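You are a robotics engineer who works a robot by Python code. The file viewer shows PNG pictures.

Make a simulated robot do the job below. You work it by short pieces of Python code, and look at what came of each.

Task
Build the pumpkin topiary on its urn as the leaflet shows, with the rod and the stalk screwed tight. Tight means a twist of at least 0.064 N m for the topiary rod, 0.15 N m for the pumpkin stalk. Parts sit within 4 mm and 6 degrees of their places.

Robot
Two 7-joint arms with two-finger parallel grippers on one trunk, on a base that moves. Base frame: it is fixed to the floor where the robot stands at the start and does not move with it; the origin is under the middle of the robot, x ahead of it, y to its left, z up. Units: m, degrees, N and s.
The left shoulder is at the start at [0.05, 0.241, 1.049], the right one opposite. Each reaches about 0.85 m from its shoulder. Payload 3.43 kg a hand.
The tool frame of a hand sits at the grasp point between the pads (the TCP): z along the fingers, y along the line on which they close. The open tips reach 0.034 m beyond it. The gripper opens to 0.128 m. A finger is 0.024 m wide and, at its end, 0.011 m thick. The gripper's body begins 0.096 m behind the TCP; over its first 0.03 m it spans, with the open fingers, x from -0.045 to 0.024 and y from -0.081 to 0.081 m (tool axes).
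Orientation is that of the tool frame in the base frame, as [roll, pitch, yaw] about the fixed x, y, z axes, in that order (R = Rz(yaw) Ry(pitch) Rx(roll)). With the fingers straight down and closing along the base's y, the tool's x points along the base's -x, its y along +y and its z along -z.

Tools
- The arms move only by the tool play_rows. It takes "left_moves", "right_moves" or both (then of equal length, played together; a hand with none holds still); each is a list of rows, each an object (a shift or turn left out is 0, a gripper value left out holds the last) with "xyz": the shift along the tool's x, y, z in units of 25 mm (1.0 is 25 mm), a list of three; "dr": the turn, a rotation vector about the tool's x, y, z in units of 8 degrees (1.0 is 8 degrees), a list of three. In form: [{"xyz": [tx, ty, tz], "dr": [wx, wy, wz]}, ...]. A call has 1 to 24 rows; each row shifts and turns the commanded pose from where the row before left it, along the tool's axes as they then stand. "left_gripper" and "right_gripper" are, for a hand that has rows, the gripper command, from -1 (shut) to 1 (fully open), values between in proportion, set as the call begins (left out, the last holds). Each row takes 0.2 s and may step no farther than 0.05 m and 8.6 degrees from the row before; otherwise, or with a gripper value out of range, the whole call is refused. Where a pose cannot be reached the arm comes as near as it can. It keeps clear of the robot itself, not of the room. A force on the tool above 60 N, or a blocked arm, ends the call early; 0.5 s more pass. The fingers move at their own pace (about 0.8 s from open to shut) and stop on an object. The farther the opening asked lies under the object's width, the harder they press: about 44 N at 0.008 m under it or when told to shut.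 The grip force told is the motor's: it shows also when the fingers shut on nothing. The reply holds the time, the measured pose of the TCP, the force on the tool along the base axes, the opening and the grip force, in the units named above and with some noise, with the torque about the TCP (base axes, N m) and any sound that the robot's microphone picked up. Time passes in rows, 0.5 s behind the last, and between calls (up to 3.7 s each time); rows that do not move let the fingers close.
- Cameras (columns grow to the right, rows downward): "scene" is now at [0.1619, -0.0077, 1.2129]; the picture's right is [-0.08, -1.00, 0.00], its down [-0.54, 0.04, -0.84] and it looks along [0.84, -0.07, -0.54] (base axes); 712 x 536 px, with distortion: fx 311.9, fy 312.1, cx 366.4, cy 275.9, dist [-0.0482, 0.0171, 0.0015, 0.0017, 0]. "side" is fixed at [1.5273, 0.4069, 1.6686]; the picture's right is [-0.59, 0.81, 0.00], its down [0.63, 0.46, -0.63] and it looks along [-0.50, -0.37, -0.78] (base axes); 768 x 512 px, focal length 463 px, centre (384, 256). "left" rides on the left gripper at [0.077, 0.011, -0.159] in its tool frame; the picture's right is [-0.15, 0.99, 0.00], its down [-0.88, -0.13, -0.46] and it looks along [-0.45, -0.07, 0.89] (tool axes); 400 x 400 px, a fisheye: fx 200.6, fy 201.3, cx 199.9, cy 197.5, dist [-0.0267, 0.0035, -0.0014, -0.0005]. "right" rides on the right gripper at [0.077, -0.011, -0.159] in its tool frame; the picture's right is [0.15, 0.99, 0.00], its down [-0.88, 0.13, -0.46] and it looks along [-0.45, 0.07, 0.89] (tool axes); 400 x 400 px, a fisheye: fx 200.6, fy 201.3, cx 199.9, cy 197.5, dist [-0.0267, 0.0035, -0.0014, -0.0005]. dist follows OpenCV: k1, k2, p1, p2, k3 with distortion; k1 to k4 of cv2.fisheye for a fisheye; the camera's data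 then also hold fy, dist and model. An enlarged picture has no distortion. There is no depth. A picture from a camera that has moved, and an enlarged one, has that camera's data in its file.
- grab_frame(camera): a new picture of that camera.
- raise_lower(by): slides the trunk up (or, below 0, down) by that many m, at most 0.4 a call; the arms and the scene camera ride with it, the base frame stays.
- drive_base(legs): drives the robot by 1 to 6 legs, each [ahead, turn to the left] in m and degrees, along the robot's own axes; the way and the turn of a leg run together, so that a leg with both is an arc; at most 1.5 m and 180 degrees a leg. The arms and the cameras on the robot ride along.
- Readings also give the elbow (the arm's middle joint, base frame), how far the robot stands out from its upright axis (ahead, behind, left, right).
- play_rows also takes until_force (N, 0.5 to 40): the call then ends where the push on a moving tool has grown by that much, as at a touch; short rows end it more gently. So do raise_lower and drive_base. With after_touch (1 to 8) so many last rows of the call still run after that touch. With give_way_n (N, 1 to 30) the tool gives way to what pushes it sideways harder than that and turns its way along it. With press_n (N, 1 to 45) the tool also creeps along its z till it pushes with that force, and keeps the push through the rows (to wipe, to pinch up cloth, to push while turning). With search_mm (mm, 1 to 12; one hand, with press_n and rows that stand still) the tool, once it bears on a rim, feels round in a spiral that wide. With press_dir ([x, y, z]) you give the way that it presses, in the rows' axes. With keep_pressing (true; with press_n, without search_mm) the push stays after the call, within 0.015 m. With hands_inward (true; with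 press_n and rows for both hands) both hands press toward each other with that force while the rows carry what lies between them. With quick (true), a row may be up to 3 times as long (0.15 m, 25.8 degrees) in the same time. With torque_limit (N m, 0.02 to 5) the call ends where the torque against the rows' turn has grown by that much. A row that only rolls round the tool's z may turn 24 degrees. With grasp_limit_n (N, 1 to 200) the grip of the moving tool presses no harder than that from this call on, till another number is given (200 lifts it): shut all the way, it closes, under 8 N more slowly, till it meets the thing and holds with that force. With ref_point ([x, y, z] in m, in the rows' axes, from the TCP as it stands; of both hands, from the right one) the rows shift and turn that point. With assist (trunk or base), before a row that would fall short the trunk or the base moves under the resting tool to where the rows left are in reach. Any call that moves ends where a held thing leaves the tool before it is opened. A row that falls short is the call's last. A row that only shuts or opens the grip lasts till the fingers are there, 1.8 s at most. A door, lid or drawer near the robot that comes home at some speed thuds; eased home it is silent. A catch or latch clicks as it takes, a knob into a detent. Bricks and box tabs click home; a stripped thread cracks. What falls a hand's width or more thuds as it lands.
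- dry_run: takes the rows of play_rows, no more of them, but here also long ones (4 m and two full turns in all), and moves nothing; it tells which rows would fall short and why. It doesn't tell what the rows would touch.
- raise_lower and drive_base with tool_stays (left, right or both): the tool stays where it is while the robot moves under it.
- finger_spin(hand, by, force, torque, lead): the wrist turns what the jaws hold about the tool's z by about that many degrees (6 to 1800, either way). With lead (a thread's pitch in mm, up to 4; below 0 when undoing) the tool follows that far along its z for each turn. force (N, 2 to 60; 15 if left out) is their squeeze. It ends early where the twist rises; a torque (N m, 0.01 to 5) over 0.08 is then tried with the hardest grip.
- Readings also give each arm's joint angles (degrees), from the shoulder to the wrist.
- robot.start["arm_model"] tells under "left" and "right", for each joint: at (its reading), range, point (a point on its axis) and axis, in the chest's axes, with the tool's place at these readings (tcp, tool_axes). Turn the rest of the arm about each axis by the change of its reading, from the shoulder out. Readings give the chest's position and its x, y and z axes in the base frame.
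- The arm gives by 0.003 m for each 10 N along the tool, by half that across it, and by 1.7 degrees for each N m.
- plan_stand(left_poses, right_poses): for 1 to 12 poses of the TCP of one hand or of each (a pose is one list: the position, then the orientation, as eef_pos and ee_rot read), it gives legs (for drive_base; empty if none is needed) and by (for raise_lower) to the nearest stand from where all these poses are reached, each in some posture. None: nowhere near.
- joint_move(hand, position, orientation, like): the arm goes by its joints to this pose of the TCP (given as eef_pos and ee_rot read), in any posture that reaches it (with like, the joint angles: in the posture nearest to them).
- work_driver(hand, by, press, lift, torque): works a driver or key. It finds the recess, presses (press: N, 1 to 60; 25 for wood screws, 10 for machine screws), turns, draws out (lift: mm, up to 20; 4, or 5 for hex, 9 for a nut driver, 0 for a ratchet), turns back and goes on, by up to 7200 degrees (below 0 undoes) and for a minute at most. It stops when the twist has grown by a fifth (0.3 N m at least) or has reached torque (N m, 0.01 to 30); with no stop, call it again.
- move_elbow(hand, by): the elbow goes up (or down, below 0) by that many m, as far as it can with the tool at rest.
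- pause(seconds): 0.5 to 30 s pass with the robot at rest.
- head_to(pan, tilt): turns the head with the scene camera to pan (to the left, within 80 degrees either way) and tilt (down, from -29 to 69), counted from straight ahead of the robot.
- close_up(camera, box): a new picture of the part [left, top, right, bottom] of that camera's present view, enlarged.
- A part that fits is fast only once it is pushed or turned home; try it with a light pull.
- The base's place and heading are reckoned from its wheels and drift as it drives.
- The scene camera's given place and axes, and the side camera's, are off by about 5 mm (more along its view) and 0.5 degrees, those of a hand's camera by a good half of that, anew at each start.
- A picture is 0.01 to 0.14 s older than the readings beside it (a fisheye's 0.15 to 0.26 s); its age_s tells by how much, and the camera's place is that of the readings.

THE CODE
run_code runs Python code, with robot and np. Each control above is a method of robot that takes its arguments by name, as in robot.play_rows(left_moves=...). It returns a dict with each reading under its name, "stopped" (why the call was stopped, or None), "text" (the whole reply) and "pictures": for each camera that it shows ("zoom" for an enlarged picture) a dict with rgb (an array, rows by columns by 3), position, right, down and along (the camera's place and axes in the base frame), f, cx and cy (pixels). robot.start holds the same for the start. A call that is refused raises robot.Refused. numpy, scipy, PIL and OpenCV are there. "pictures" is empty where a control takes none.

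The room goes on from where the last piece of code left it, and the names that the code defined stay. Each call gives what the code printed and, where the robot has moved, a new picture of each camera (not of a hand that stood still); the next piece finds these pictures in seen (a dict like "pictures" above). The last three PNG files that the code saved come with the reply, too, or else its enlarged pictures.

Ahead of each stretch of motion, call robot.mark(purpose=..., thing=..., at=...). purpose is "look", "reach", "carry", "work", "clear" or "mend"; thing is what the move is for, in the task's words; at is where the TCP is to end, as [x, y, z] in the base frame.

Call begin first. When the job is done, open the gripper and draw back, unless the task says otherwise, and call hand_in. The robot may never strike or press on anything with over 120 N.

Request:
begin()

```text
The code runs in /workdir/runs/start0.
clock: 0.0
left_eef_pos: [0.3285, 0.5012, 1.0584]
left_ee_rot: [-179.9, -0.1, 180.0]
left_ft_force: [-0.8, 0.0, 0.8]
left_ft_torque: [0.0, -0.02, 0.03]
left_opening: 0.1279
left_grip_force: 0.1
left_joint angles: [109.5, -5.0, 64.3, 91.7, 67.6, 115.2, 83.7]
left_elbow: [0.3389, 0.2315, 1.159]
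right_eef_pos: [0.349, -0.1315, 1.0132]
right_ee_rot: [179.9, 0.0, -179.9]
right_ft_force: [-0.1, -1.0, 0.7]
right_ft_torque: [0.03, 0.02, 0.02]
right_opening: 0.1279
right_grip_force: 0.1
right_joint angles: [102.3, 33.6, -64.3, 111.6, -66.6, 115.2, -94.4]
right_elbow: [0.3087, -0.3983, 1.1135]
trunk travel left (down, up): [-0.22, 0.181]
robot x, y, heading: [-0.0028, 0.0003, 0.1]
stands out: [0.399, 0.28, 0.582, 0.466]
chest position: [0.0004, 0.0011, 1.0485]
chest axes: [[1.0, 0.0, 0.0], [0.0, 1.0, 0.0], [0.0, 0.0, 1.0]]
head pan, tilt: [-4.8, 32.6]
at 0 s; pictures: scene, right, left, side
```

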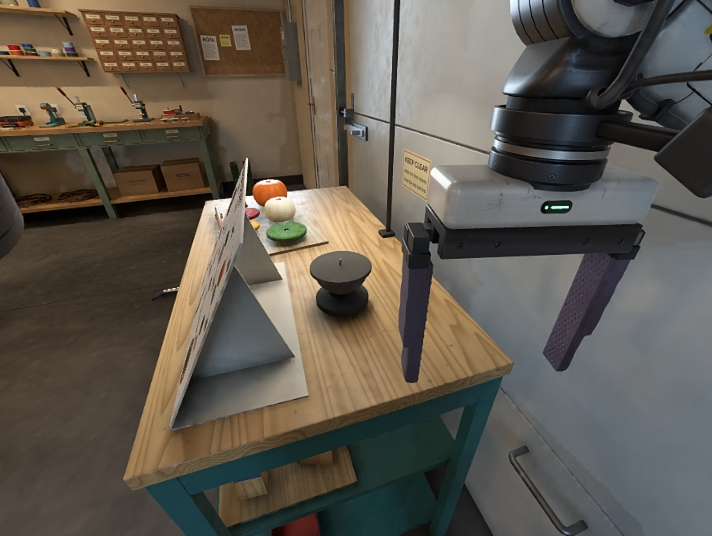

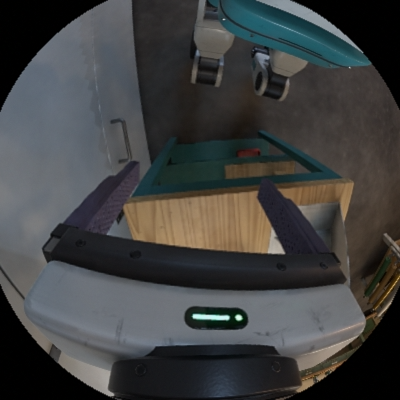

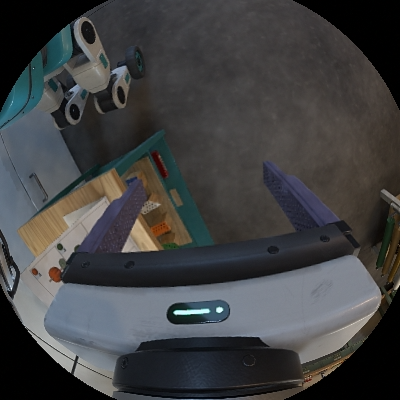

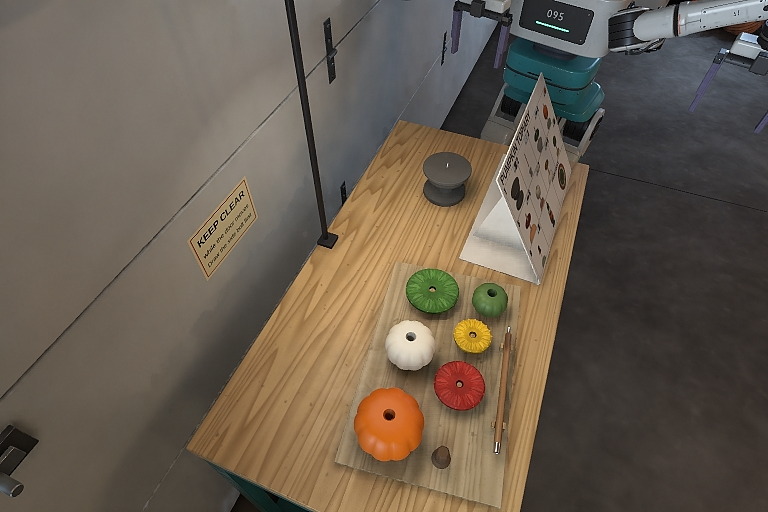

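```python
from PIL import Image
import json
print(robot.start.keys())
for k,v in robot.start.items():
    if k not in('pictures','text'): print(k,v)
def sv(p,name):
    Image.fromarray(np.asarray(p['rgb']).astype(np.uint8)).save(name)
r=robot.close_up(camera='side',box=[470,65,620,295]); sv(r['pictures']['zoom'],'a.png'); print(r['pictures']['zoom']['rgb'].shape)
r=robot.close_up(camera='side',box=[325,250,545,505]); sv(r['pictures']['zoom'],'b.png')
r=robot.close_up(camera='side',box=[400,130,500,230]); sv(r['pictures']['zoom'],'c.png')
print({k:v for k,v in r['pictures']['zoom'].items() if k!='rgb'})
```

```text
dict_keys(['stopped', 'text', 'clock', 'left_eef_pos', 'left_ee_rot', 'left_ft_force', 'left_ft_torque', 'left_opening', 'left_grip_force', 'left_joint angles', 'left_elbow', 'right_eef_pos', 'right_ee_rot', 'right_ft_force', 'right_ft_torque', 'right_opening', 'right_grip_force', 'right_joint angles', 'right_elbow', 'trunk travel left (down, up)', 'robot x, y, heading', 'stands out', 'chest position', 'chest axes', 'head pan, tilt', 'pictures', 'arm_model'])
stopped None
clock 0.0
left_eef_pos [0.3285, 0.5012, 1.0584]
left_ee_rot [-179.9, -0.1, 180.0]
left_ft_force [-0.8, 0.0, 0.8]
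left_ft_torque [0.0, -0.02, 0.03]
left_opening 0.1279
left_grip_force 0.1
left_joint angles [109.5, -5.0, 64.3, 91.7, 67.6, 115.2, 83.7]
left_elbow [0.3389, 0.2315, 1.159]
right_eef_pos [0.349, -0.1315, 1.0132]
right_ee_rot [179.9, 0.0, -179.9]
right_ft_force [-0.1, -1.0, 0.7]
right_ft_torque [0.03, 0.02, 0.02]
right_opening 0.1279
right_grip_force 0.1
right_joint angles [102.3, 33.6, -64.3, 111.6, -66.6, 115.2, -94.4]
right_elbow [0.3087, -0.3983, 1.1135]
trunk travel left (down, up) [-0.22, 0.181]
robot x, y, heading [-0.0028, 0.0003, 0.1]
stands out [0.399, 0.28, 0.582, 0.466]
chest position [0.0004, 0.0011, 1.0485]
chest axes [[1.0, 0.0, 0.0], [0.0, 1.0, 0.0], [0.0, 0.0, 1.0]]
head pan, tilt [-4.8, 32.6]
arm_model {'left': {'at': [109.48, -4.97, 64.27, 91.7, 67.62, 115.16, 83.74], 'range': [[-66.0, 170.0], [-23.0, 147.0], [-147.0, 147.0], [2.0, 144.0], [-164.0, 164.0], [-115.0, 115.0], [-172.0, 172.0]], 'point': [[0.05, 0.1767, 0.0], [0.05, 0.2411, 0.0], [0.1373, 0.2331, 0.0309], [0.3397, 0.2322, 0.1117], [0.349, 0.3174, 0.1594], [0.3288, 0.5009, 0.2462], [0.3288, 0.5009, 0.1912]], 'axis': [[0.0, -1.0, 0.0], [-0.3335, 0.0, 0.9428], [-0.9392, 0.0867, -0.3322], [-0.3359, -0.4324, 0.8368], [0.0989, -0.8997, -0.4252], [-0.994, -0.1091, -0.0004], [-0.0003, -0.0001, 1.0]], 'slides': [False, False, False, False, False, False, False], 'tcp': [0.3289, 0.5009, 0.0102], 'tool_axes': [[-1.0, -0.0001, -0.0003], [-0.0001, 1.0, 0.0001], [0.0003, 0.0001, -1.0]]}, 'right': {'at': [102.26, 33.59, -64.33, 111.58, -66.62, 115.16, -94.36], 'range': [[-66.0, 170.0], [-23.0, 147.0], [-147.0, 147.0], [2.0, 144.0], [-164.0, 164.0], [-115.0, 115.0], [-172.0, 172.0]], 'point': [[0.05, -0.1768, 0.0], [0.05, -0.2412, 0.0], [0.1257, -0.2926, 0.0165], [0.3102, -0.3977, 0.0654], [0.3348, -0.3159, 0.1136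], [0.3488, -0.1319, 0.2007], [0.3488, -0.1318, 0.1457]], 'axis': [[0.0, -1.0, 0.0], [0.2124, 0.0, -0.9772], [0.814, -0.5533, 0.1769], [-0.4256, -0.3608, 0.8299], [0.0682, 0.9017, 0.427], [-0.9971, 0.0756, -0.0003], [0.0004, 0.002, -1.0]], 'slides': [False, False, False, False, False, False, False], 'tcp': [0.3489, -0.1315, -0.0353], 'tool_axes': [[-1.0, -0.0004, -0.0004], [-0.0004, 1.0, 0.002], [0.0004, 0.002, -1.0]]}}
(512, 768, 3)
{'position': array([1.5273, 0.4069, 1.6686]), 'right': array([-0.5925,  0.8055,  0.    ]), 'down': array([ 0.6281,  0.462 , -0.6261]), 'along': array([-0.5043, -0.371 , -0.7797]), 'f': 2370.2, 'cx': 46.1, 'cy': 645.1, 'age_s': 0.041}
at 0 s; pictures: a.png, b.png, c.png
```

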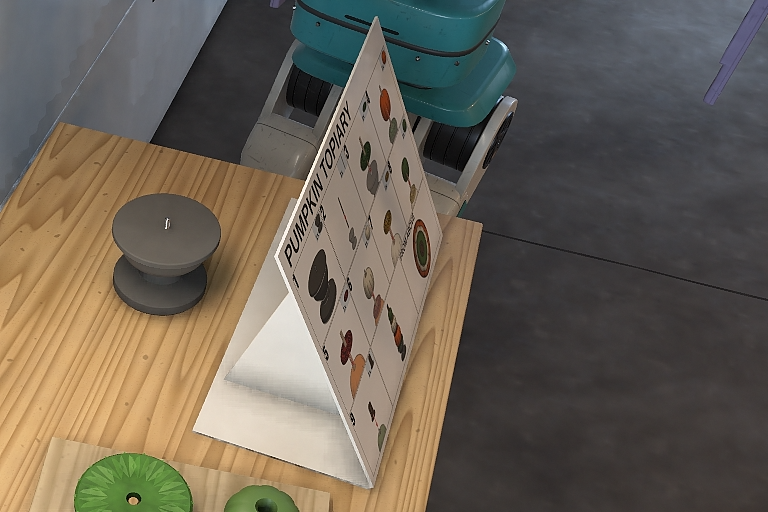

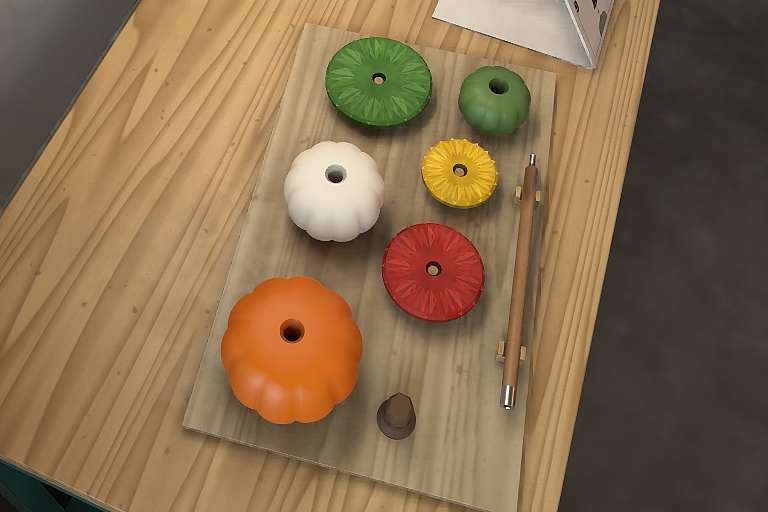

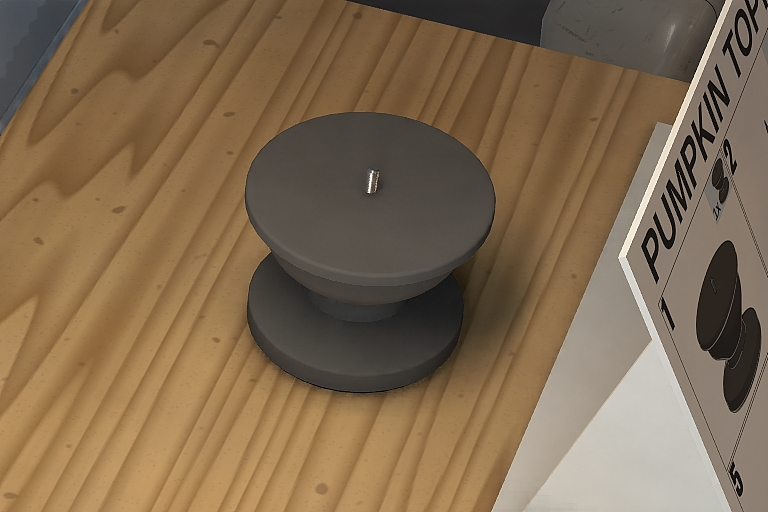

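```python
import cv2
def ray(p,u,v):
    if p.get('dist') is not None and np.any(p.get('dist')):
        K=np.array([[p['f'],0,p['cx']],[0,p.get('fy',p['f']),p['cy']],[0,0,1]])
        pt=np.array([[[u,v]]],float)
        if 'fish' in str(p.get('model','')):
            x,y=cv2.fisheye.undistortPoints(pt,K,np.array(p['dist'],float))[0,0]
        else:
            x,y=cv2.undistortPoints(pt,K,np.array(p['dist'],float))[0,0]
    else:
        x=(u-p['cx'])/p['f']; y=(v-p['cy'])/p.get('fy',p['f'])
    d=x*np.array(p['right'])+y*np.array(p['down'])+np.array(p['along'])
    return np.array(p['position'],float),d/np.linalg.norm(d)
def proj(p,P):
    P=np.atleast_2d(np.array(P,float))-np.array(p['position'])
    c=np.stack([P@np.array(p['right']),P@np.array(p['down']),P@np.array(p['along'])],1)
    K=np.array([[p['f'],0,p['cx']],[0,p.get('fy',p['f']),p['cy']],[0,0,1]])
    if p.get('dist') is not None and np.any(p.get('dist')):
        if 'fish' in str(p.get('model','')):
            o=cv2.fisheye.projectPoints(c.reshape(-1,1,3),np.zeros(3),np.zeros(3),K,np.array(p['dist'],float))[0][:,0]
        else:
            o=cv2.projectPoints(c,np.zeros(3),np.zeros(3),K,np.array(p['dist'],float))[0][:,0]
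    else:
        o=np.stack([K[0,0]*c[:,0]/c[:,2]+K[0,2],K[1,1]*c[:,1]/c[:,2]+K[1,2]],1)
    return o
def onz(p,u,v,z):
    o,d=ray(p,u,v); return o+d*(z-o[2])/d[2]
def tri(*obs):
    A=np.zeros((3,3));b=np.zeros(3);rs=[]
    for p,u,v in obs:
        o,d=ray(p,u,v);M=np.eye(3)-np.outer(d,d);A+=M;b+=M@o;rs.append((o,M))
    P=np.linalg.solve(A,b)
    return P,[float(np.linalg.norm(M@(P-o))) for o,M in rs]
S0=robot.start['pictures']
for k in S0: print(k,{a:b for a,b in S0[k].items() if a!='rgb'})
np.set_printoptions(precision=4,suppress=True)
sd=S0['side'];sc=S0['scene']
print('top right',tri((sd,541.5,73),(sc,243,240)))
print('top left',tri((sd,497,179),(sc,247,158)))
print('bot right',tri((sd,571,169),(sc,172,428)))
print('table c1',tri((sd,588.5,165),(sc,124,480)))
print('table c2',tri((sd,399,120),(sc,513,364)))
print('table c3',tri((sd,187,448),(sc,346,186)))
print('stud',tri((sd,447.5,163),(sc,340,259)))
print('orange top',tri((sd,389,415),(sc,268,180)))
```

```text
scene {'position': array([ 0.1619, -0.0077,  1.2129]), 'right': array([-0.083 , -0.9965,  0.    ]), 'down': array([-0.5369,  0.0447, -0.8425]), 'along': array([ 0.8396, -0.0699, -0.5387]), 'f': 311.9, 'cx': 366.4, 'cy': 275.9, 'fy': 312.1, 'dist': array([-0.0482,  0.0171,  0.0015,  0.0017,  0.    ]), 'model': 'radial', 'age_s': 0.051}
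right {'position': array([ 0.2717, -0.1428,  1.1717]), 'right': array([-0.1483,  0.989 ,  0.0023]), 'down': array([0.8798, 0.1309, 0.4571]), 'along': array([ 0.4517,  0.0699, -0.8894]), 'f': 200.6, 'cx': 199.9, 'cy': 197.5, 'fy': 201.3, 'dist': array([-0.0267,  0.0035, -0.0014, -0.0005]), 'model': 'fisheye', 'age_s': 0.242}
left {'position': array([0.2535, 0.5113, 1.2194]), 'right': array([ 1.455e-01,  9.893e-01, -4.000e-04]), 'down': array([ 0.8803, -0.1293,  0.4565]), 'along': array([ 0.4516, -0.0668, -0.8897]), 'f': 200.6, 'cx': 199.9, 'cy': 197.5, 'fy': 201.3, 'dist': array([-0.0267,  0.0035, -0.0014, -0.0005]), 'model': 'fisheye', 'age_s': 0.184}
side {'position': array([1.5273, 0.4069, 1.6686]), 'right': array([-0.5925,  0.8055,  0.    ]), 'down': array([ 0.6281,  0.462 , -0.6261]), 'along': array([-0.5043, -0.371 , -0.7797]), 'f': 462.9, 'cx': 384.0, 'cy': 256.0, 'age_s': 0.041}
top right (array([0.4591, 0.0945, 1.0729]), [0.0005210904461468119, 0.0005210904461467441])
top left (array([0.863 , 0.1867, 1.0732]), [0.0012238574518101978, 0.0012238574518102878])
bot right (array([0.4196, 0.2363, 0.8174]), [0.0003850400059957528, 0.0003850400059957133])
table c1 (array([0.3609, 0.2693, 0.8087]), [0.0015147935723769461, 0.0015147935723768258])
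table c2 (array([ 0.502 , -0.2876,  0.8049]), [0.0017951205590099161, 0.0017951205590100048])
table c3 (array([ 1.5346, -0.0288,  0.8074]), [0.0027570605208880865, 0.0027570605208882873])
stud (array([ 0.7015, -0.0016,  0.9097]), [0.001428861618536369, 0.0014288616185362676])
orange top (array([1.3017, 0.251 , 0.9076]), [0.00011442314787896298, 0.00011442314787892431])
at 0 s; pictures: none, as the robot has not moved
```

```python
TR=np.array([0.4591,0.0945,1.0729]);TL=np.array([0.863,0.1867,1.0732]);BR=np.array([0.4196,0.2363,0.8174])
BL=onz(sd,539,284,0.81); print(BL, TL+BR-TR)
def mosaic(cam,TL,ex,ey,W,H,boxes):
    uu,vv=np.meshgrid(np.arange(W)/W,np.arange(H)/H)
    P=TL+uu[...,None]*ex+vv[...,None]*ey
    acc=np.zeros((H,W,3));w=np.zeros((H,W))
    for b in boxes:
        z=robot.close_up(camera=cam,box=b)['pictures']['zoom']
        q=proj(z,P.reshape(-1,3)).reshape(H,W,2).astype(np.float32)
        h_,w_=z['rgb'].shape[:2]
        m=(q[...,0]>1)&(q[...,0]<w_-2)&(q[...,1]>1)&(q[...,1]<h_-2)
        im=cv2.remap(np.asarray(z['rgb']).astype(np.uint8),q[...,0],q[...,1],cv2.INTER_CUBIC)
        acc+=im*m[...,None];w+=m
    return (acc/np.maximum(w,1)[...,None]).astype(np.uint8)
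boxes=[[480,y,600,y+80] for y in range(60,230,15)]
ex=TR-TL; ey=BL-TL
im=mosaic('side',TL-0.03*ex-0.03*ey,ex*1.08,ey*1.08,1500,1100,boxes)
im=np.clip(im*1.4,0,255).astype(np.uint8)
Image.fromarray(im).save('leaf.png')
```

```text
[0.8292 0.3299 0.81  ] [0.8235 0.3285 0.8177]
at 0 s; pictures: leaf.png
```

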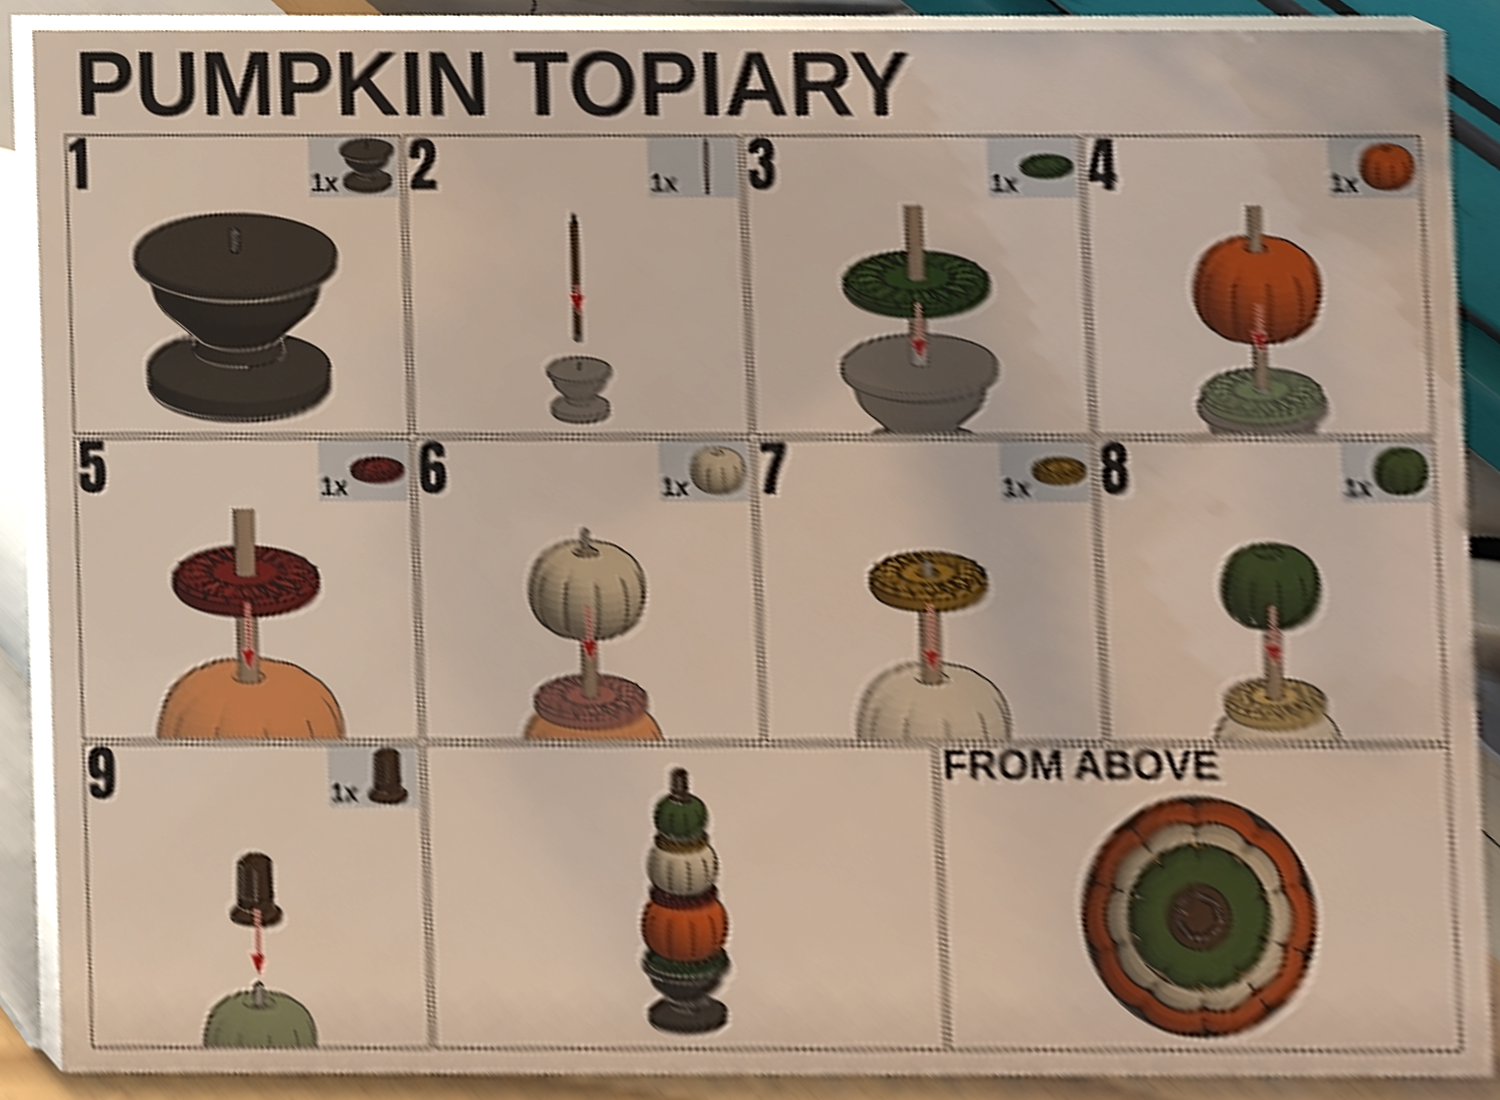

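```python
Z={}
def cu(name,cam,box,save=True):
    z=robot.close_up(camera=cam,box=box)['pictures']['zoom'];Z[name]=z
    if save: sv(z,name+'.png')
    return z
cu('s_rod1','side',[450,300,570,380]);cu('s_rod2','side',[415,400,535,480]);z=cu('c_parts','scene',[205,165,335,263]);print(z['rgb'].shape)
```

```text
(539, 712, 3)
at 0 s; pictures: s_rod1.png, s_rod2.png, c_parts.png
```

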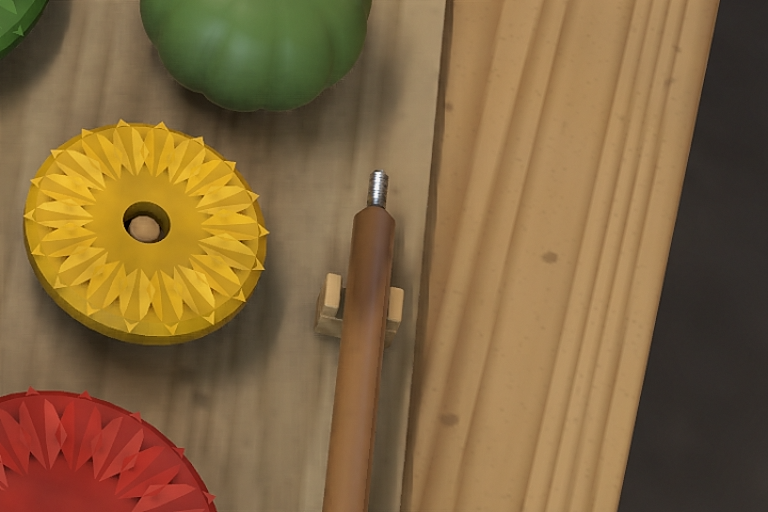

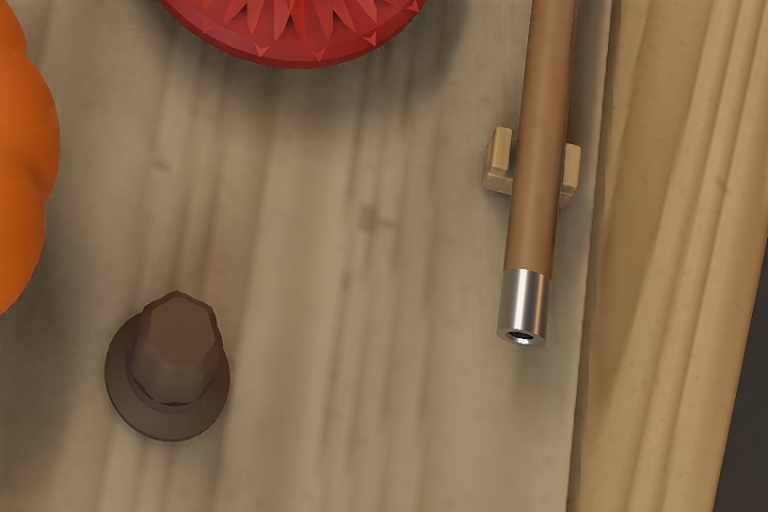

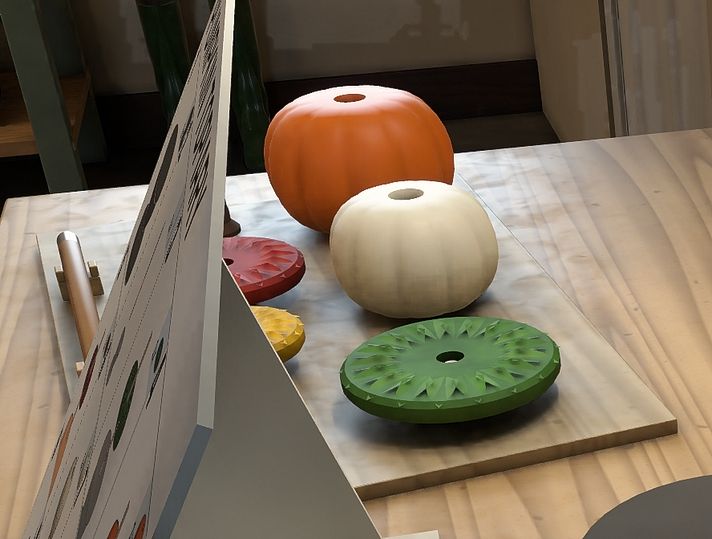

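```python
cu('c_urn','scene',[282,238,400,327]);cu('s_base','side',[440,20,680,180]);cu('l_base','left',[0,0,180,180])
```

```text
at 0 s; pictures: c_urn.png, s_base.png, l_base.png
```

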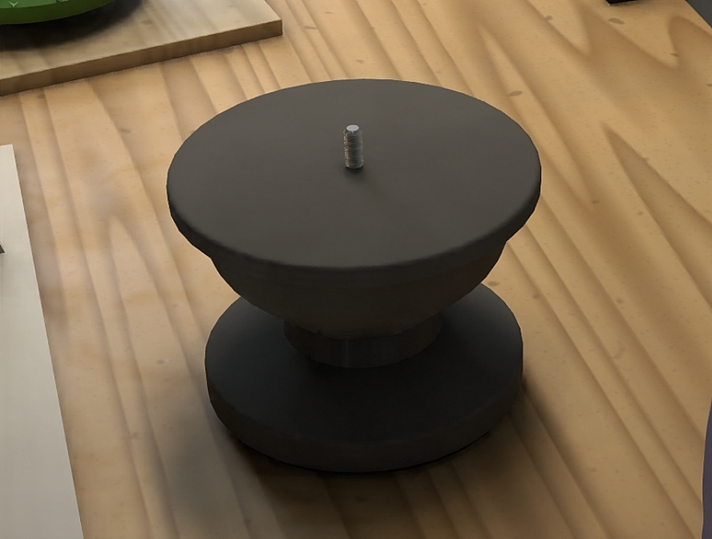

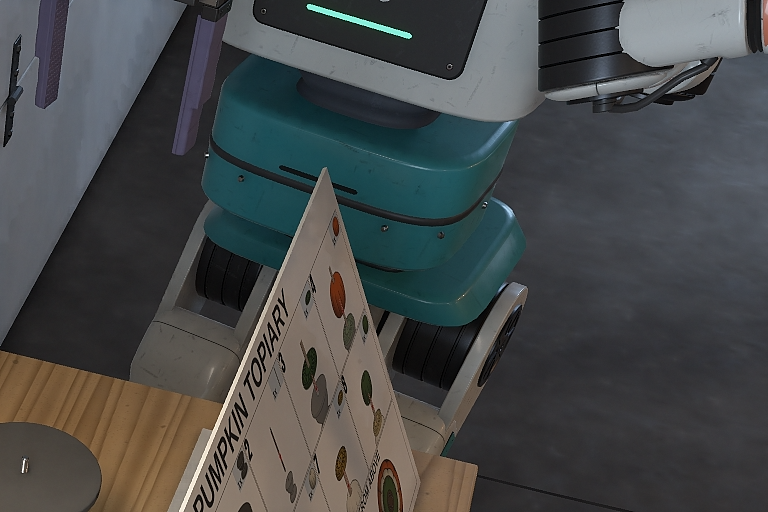

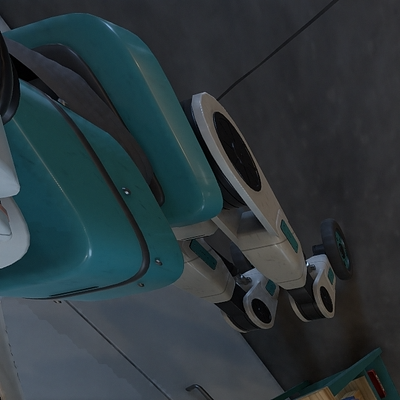

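```python
cu('s_g','side',[385,255,520,345]);cu('s_w','side',[365,315,515,415]);cu('s_o','side',[335,380,470,470]);cu('s_urn','side',[390,138,510,218],save=False)
```

```text
at 0 s; pictures: s_g.png, s_w.png, s_o.png
```

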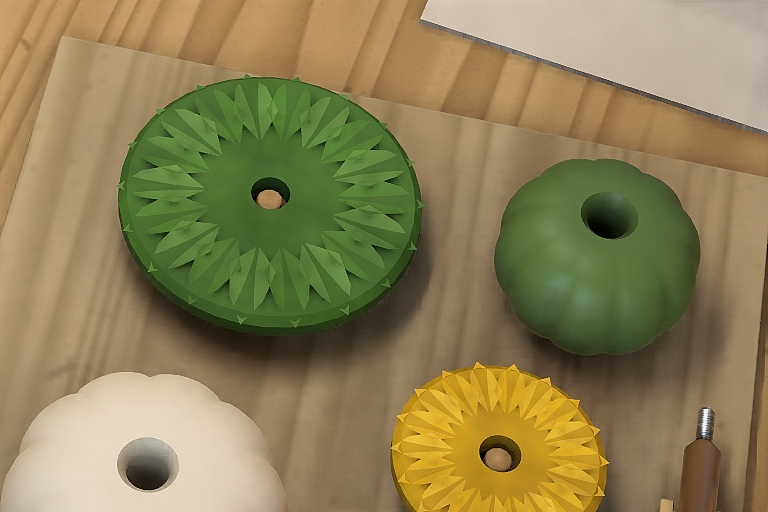

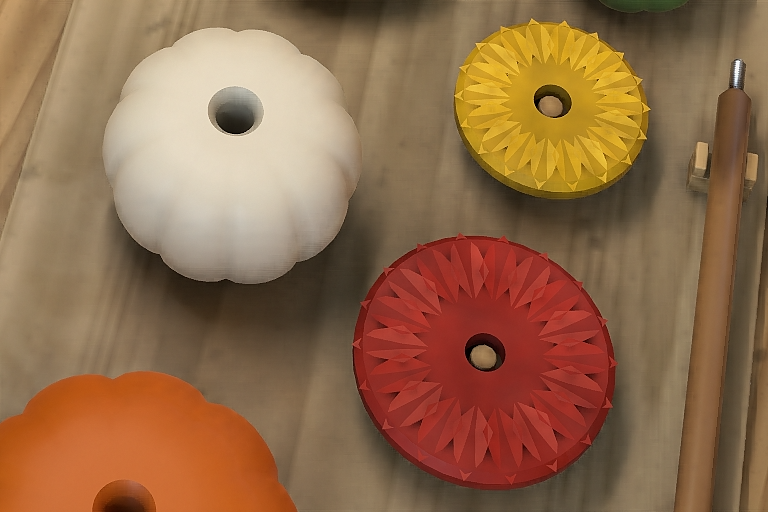

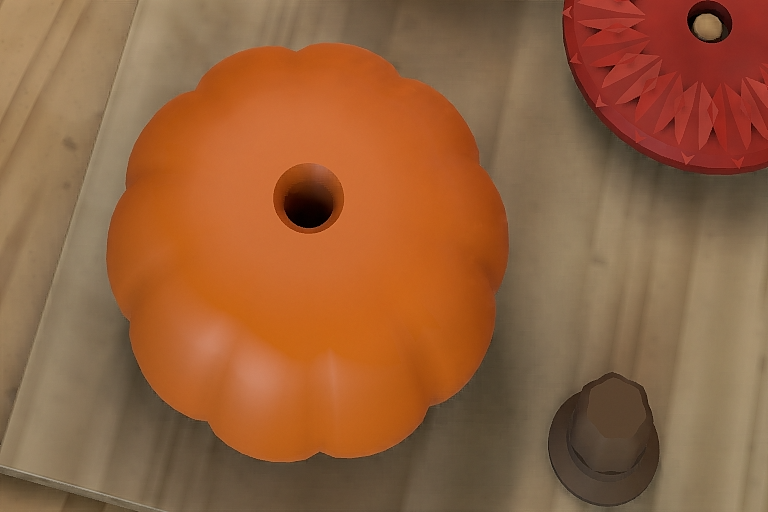

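```python
sv(Z['s_urn'],'s_urn.png');cu('r_base','right',[160,0,340,180]);cu('c_room','scene',[0,100,356,368])
```

```text
at 0 s; pictures: s_urn.png, r_base.png, c_room.png
```

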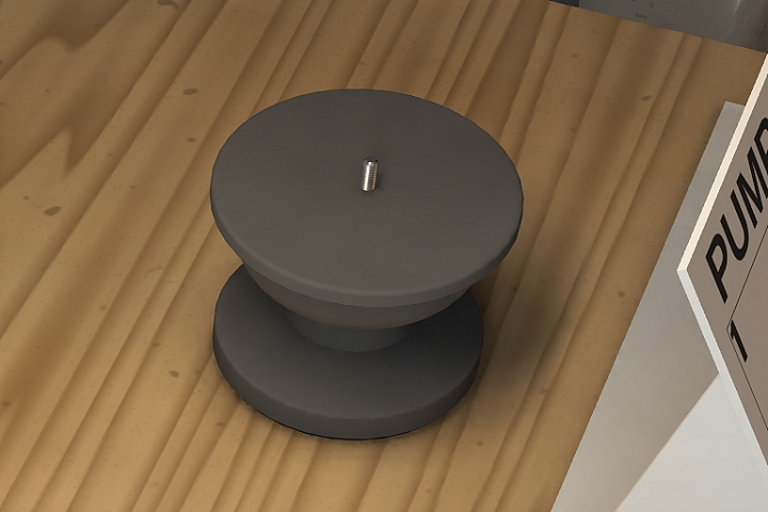

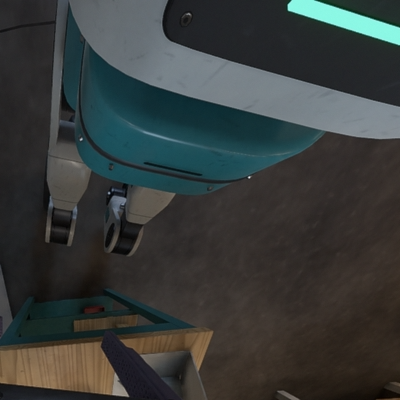

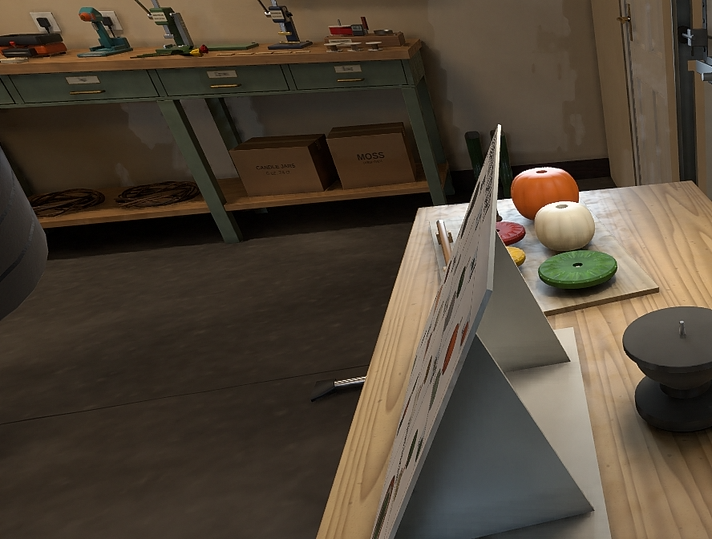

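```python
z=cu('c_floor','scene',[120,255,220,330])
print(onz(sc,153,299,0),onz(sc,178,290,0))
cp=Z['c_parts']
print('green wreath top',tri((cp,450,357),(Z['s_g'],270.5,193)))
print('white top',tri((cp,406,194),(Z['s_w'],236,111)))
print('orange top',tri((cp,350,97.5),(Z['s_o'],309,198)))
print('red top',tri((cp,222,262),(Z['s_w'],485,352)))
print('board corner',tri((cp,677,420),(Z['s_g'],62,37)))
print('stud top',tri((Z['c_urn'],353,128),(Z['s_urn'],371,161)))
print('stud foot',tri((Z['c_urn'],354,164),(Z['s_urn'],368,187)))
print('rod socket',tri((cp,66,240),(Z['s_rod2'],521,338)))
cu('l_room','left',[220,130,400,400])
cu('s_floor','side',[520,160,768,512])
```

```text
[1.8901 1.2647 0.    ] [1.9831 1.1394 0.    ]
green wreath top (array([1.0049, 0.1535, 0.8435]), [0.000534864896662285, 0.000534864896662252])
white top (array([1.149 , 0.1928, 0.8858]), [0.00022641100761475527, 0.00022641100761475202])
orange top (array([1.2995, 0.2502, 0.9022]), [2.7204959763482704e-05, 2.7204959763649387e-05])
red top (array([1.1568, 0.3104, 0.844 ]), [0.00019585174617578122, 0.00019585174617572823])
board corner (array([0.973 , 0.0337, 0.8165]), [5.769013937231789e-06, 5.769013937199945e-06])
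stud top (array([ 0.7011, -0.0014,  0.9096]), [0.0005136911916699077, 0.0005136911916699054])
stud foot (array([ 0.7006, -0.0012,  0.8962]), [0.000636228815403647, 0.0006362288154035776])
rod socket (array([1.2238, 0.4246, 0.8369]), [0.0010217707163932064, 0.0010217707163930473])
at 0 s; pictures: c_floor.png, l_room.png, s_floor.png
```

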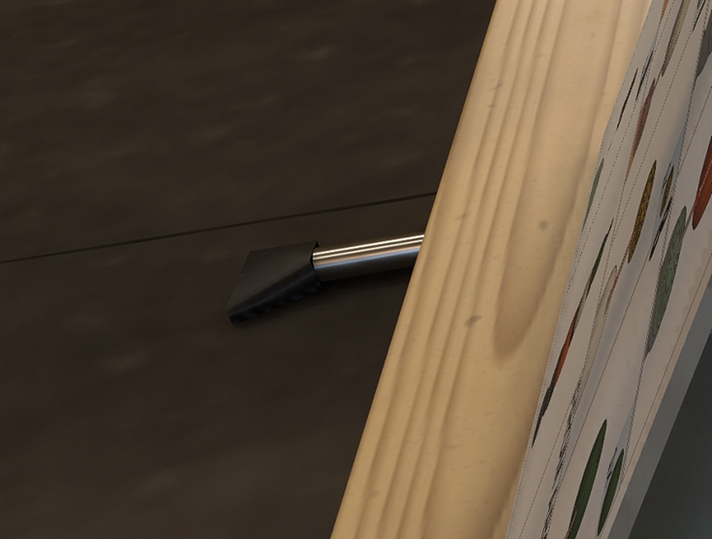

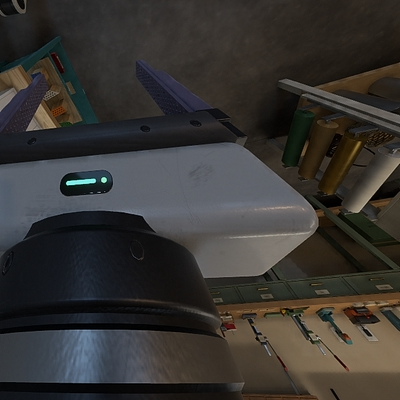

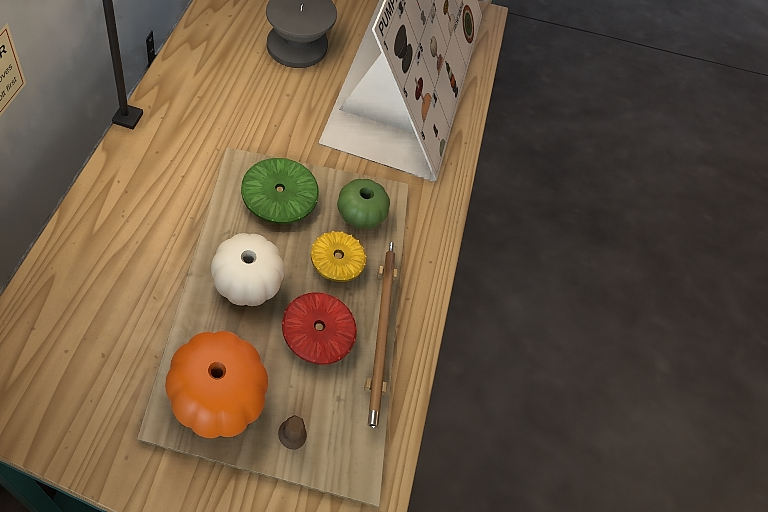

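```python
C1=np.array([0.3609,0.2693,0]);
e1=onz(sd,588.5,165,0.807);e2=onz(sd,521,511,0.807);print(e1,e2,np.degrees(np.arctan2(*(e2-e1)[1::-1])))
ang=np.radians(14.0);U=np.array([np.cos(ang),np.sin(ang),0]);V=np.array([np.sin(ang),-np.cos(ang),0])
def uv(P): P=np.array(P);return np.array([(P-C1)@U,(P-C1)@V,P[2]])
def xy(u,v,z=0): return C1+u*U+v*V+np.array([0,0,z])
def width(p,a,b,P):
    o,d1=ray(p,*a);o,d2=ray(p,*b);return 2*np.sin(np.arccos(d1@d2)/2)*np.linalg.norm(P-o)
gw=np.array([1.0049,0.1535,0.8435]);wp=np.array([1.149,0.1928,0.8858]);op=np.array([1.2995,0.2502,0.9022]);rw=np.array([1.1568,0.3104,0.844])
yw=onz(Z['s_rod1'],147,222,0.844);gp=onz(Z['s_g'],609.5,215,0.873);st=onz(Z['s_rod2'],168,373,0.819)
rs=np.array([1.2238,0.4246,0.8369]);rt=onz(Z['s_rod1'],379,173,0.837);rsh=onz(Z['s_rod1'],375,220,0.837);rs2=onz(Z['s_rod2'],521,338,0.837)
for n,P in dict(gw=gw,wp=wp,op=op,rw=rw,yw=yw,gp=gp,st=st,rs=rs2,rt=rt,rsh=rsh,urn=[0.7011,-0.0014,0.9096],pole=onz(sd,327,240,0.81),TL=TL,TR=TR,BL=BL,BR=BR,lb=onz(sd,460,258,0.808),lb2=onz(sc,309,396,0.808)).items(): print(n,np.array(P),uv(P))
print('rod len',np.linalg.norm(rs2-rt),np.linalg.norm(rs2-rsh),'dia',width(Z['s_rod2'],(506,250),(555,255),rs), 'stud',width(Z['s_rod1'],(368,190),(388,192),rt))
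print('gw',width(Z['s_g'],(119,200),(424,210),gw),'hole',width(Z['s_g'],(251,192),(290,194),gw))
print('rw',width(Z['s_w'],(353,360),(616,365),rw),'hole',width(Z['s_w'],(465,352),(505,352),rw))
print('yw',width(Z['s_rod1'],(24,230),(268,238),yw),'hole',width(Z['s_rod1'],(123,222),(171,222),yw),'peg',width(Z['s_rod1'],(129,229),(160,229),yw))
print('op',width(Z['s_o'],(107,255),(509,245),op-[0,0,.043]),'hole',width(Z['s_o'],(274,198),(344,198),op),width(Z['s_o'],(284,205),(334,205),op))
print('wp',width(Z['s_w'],(103,155),(362,155),wp-[0,0,.035]))
print('gp',width(Z['s_g'],(495,260),(700,250),gp-[0,0,.03]))
print('stalk',width(Z['s_rod2'],(105,373),(230,373),st),width(Z['s_rod2'],(133,345),(222,345),st+[0,0,0.03]))
print('urn',width(Z['c_urn'],(167,180),(541,175),np.array([0.7,0,0.895])))
L0=S0['left'];R0=S0['right']
print('wheel',onz(Z['l_base'],345,250,0.08),onz(Z['l_base'],345,250,0.1))
print('hip',tri((Z['l_base'],237,150),(Z['s_base'],501,346)))
```

```text
[0.3601 0.2678 0.807 ] [1.2717 0.5003 0.807 ] 14.30463985707541
gw [1.0049 0.1535 0.8435] [0.5969 0.2682 0.8435]
wp [1.149  0.1928 0.8858] [0.7462 0.2649 0.8858]
op [1.2995 0.2502 0.9022] [0.9061 0.2456 0.9022]
rw [1.1568 0.3104 0.844 ] [0.7822 0.1527 0.844 ]
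yw [1.0514 0.2788 0.844 ] [0.6723 0.1578 0.844 ]
gp [0.9587 0.2667 0.873 ] [0.5794 0.1471 0.873 ]
st [1.2828 0.3508 0.819 ] [0.9142 0.1439 0.819 ]
rs [1.2243 0.4236 0.837 ] [0.875  0.0592 0.837 ]
rt [0.9878 0.3288 0.837 ] [0.6226 0.0939 0.837 ]
rsh [1.0039 0.3355 0.837 ] [0.6399 0.0913 0.837 ]
urn [ 0.7011 -0.0014  0.9096] [0.2646 0.345  0.9096]
pole [ 1.0142 -0.1437  0.81  ] [0.5339 0.5588 0.81  ]
TL [0.863  0.1867 1.0732] [0.4672 0.2016 1.0732]
TR [0.4591 0.0945 1.0729] [0.053  0.1934 1.0729]
BL [0.8292 0.3299 0.81  ] [0.4691 0.0545 0.81  ]
BR [0.4196 0.2363 0.8174] [0.049  0.0462 0.8174]
lb [0.8686 0.1465 0.808 ] [0.4629 0.242  0.808 ]
lb2 [0.4647 0.0543 0.808 ] [0.0487 0.2337 0.808 ]
rod len 0.25477439936464447 0.23727177939144023 dia 0.012888465340539333 stud 0.006194545373672625
gw 0.11509013626066637 hole 0.014755201222343008
rw 0.09460706561509974 hole 0.014430926130600525
yw 0.07516289449752006 hole 0.014811458462399703 peg 0.009565291025450472
op 0.12244705882980111 hole 0.02047981106826305 0.014617039492003192
wp 0.09892069594595237
gp 0.07468852091330158
stalk 0.03380842383116946 0.023354749887427945
urn 0.12327462009932152
wheel [-0.0644  0.2256  0.08  ] [-0.0588  0.2306  0.1   ]
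hip (array([-0.0985,  0.1906,  0.6261]), [0.0054387178185244895, 0.0054387178185244375])
at 0 s; pictures: none, as the robot has not moved
```

```python
print('knee',tri((Z['l_base'],318,297),(Z['r_base'],124,238)))
print('belly screw',tri((Z['l_base'],158,261),(Z['s_base'],441,235)), tri((Z['r_base'],210,188),(Z['s_base'],385,228)))
for q in [(283,82),(400,128),(300,108)]:
    P=onz(Z['l_room'],*q,0);print('rack',P,uv(P))
for q in [(148,130),(135,50)]:
    P=onz(R0,*q,0);print('wall',P,uv(P))
P=onz(L0,162,130,0);print('table leg',P,uv(P))
r=robot.grab_frame(camera='left');print(r.keys());print(r['text'])
r=robot.grab_frame(camera='left');print(r['text'],r['pictures']['left']['position'])
from scipy.spatial.transform import Rotation as Rot
AM=robot.start['arm_model']
def fk(h,q,full=False):
    m=AM[h];R=np.eye(3);t=np.zeros(3);pts=[];axs=[]
    for i in range(7):
        a=np.array(m['axis'][i]);a=a/np.linalg.norm(a);p=np.array(m['point'][i])
        pts.append(R@p+t);axs.append(R@a)
        th=np.radians(q[i]-m['at'][i]);K=np.array([[0,-a[2],a[1]],[a[2],0,-a[0]],[-a[1],a[0],0]])
        Ri=np.eye(3)+np.sin(th)*K+(1-np.cos(th))*K@K
        t=R@(p-Ri@p)+t;R=R@Ri
    P=R@np.array(m['tcp'])+t;Rt=R@np.array(m['tool_axes']).T
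    return (P,Rt,np.array(pts),np.array(axs)) if full else (P,Rt)
for h in ('left','right'):
    P,Rt,pts,axs=fk(h,np.zeros(7),True);print(h,P,Rt,pts,axs,sep='\n')
cu('l_r2','left',[300,100,400,330])
```

```text
knee (array([0.1305, 0.1451, 0.3441]), [0.00019517047187062327, 0.00019517047187053794])
belly screw (array([0.1185, 0.1269, 0.8517]), [0.006885415350255521, 0.006885415350255504]) (array([0.1389, 0.0725, 0.8558]), [0.002060740428154281, 0.0020607404281541455])
rack [1.0769 2.2117 0.    ] [ 1.1647 -1.7114  0.    ]
rack [1.8626 3.7358 0.    ] [ 2.2957 -3.0002  0.    ]
rack [ 1.4152  2.5157 -0.    ] [ 1.5664 -1.9246 -0.    ]
wall [ 0.4685 -0.4217  0.    ] [-0.0628  0.6965  0.    ]
wall [-0.0253 -0.565   0.    ] [-0.5765  0.7161  0.    ]
table leg [0.3817 0.2578 0.    ] [0.0174 0.0161 0.    ]
dict_keys(['stopped', 'text', 'taken', 'pictures'])
taken
taken [0.2535 0.5113 1.2194]
left
[ 0.0499  0.241  -0.846 ]
[[-1.     -0.0002 -0.0001]
 [-0.0002  1.     -0.0002]
 [ 0.0001 -0.0002 -1.    ]]
[[ 0.05    0.1767  0.    ]
 [ 0.05    0.2411  0.    ]
 [ 0.05    0.2412 -0.093 ]
 [ 0.07    0.2411 -0.31  ]
 [ 0.0499  0.2412 -0.406 ]
 [ 0.0499  0.2411 -0.61  ]
 [ 0.0499  0.2411 -0.665 ]]
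[[ 0.     -1.      0.    ]
 [ 1.      0.      0.    ]
 [ 0.      0.0001  1.    ]
 [ 0.0001 -1.      0.0001]
 [ 0.      0.0001  1.    ]
 [ 0.0001 -1.      0.0001]
 [ 0.0001  0.0002  1.    ]]
right
[ 0.0501 -0.2412 -0.846 ]
[[-1.     -0.      0.0001]
 [-0.      1.     -0.0001]
 [-0.0001 -0.0001 -1.    ]]
[[ 0.05   -0.1768  0.    ]
 [ 0.05   -0.2412  0.    ]
 [ 0.05   -0.2412 -0.093 ]
 [ 0.07   -0.2411 -0.31  ]
 [ 0.05   -0.2412 -0.406 ]
 [ 0.05   -0.2411 -0.61  ]
 [ 0.05   -0.2411 -0.665 ]]
[[ 0.     -1.      0.    ]
 [-1.      0.     -0.    ]
 [ 0.     -0.0001 -1.    ]
 [ 0.0001 -1.      0.0001]
 [ 0.0001 -0.0001 -1.    ]
 [ 0.0001 -1.      0.    ]
 [ 0.0001 -0.0001 -1.    ]]
at 0 s; pictures: l_r2.png
```

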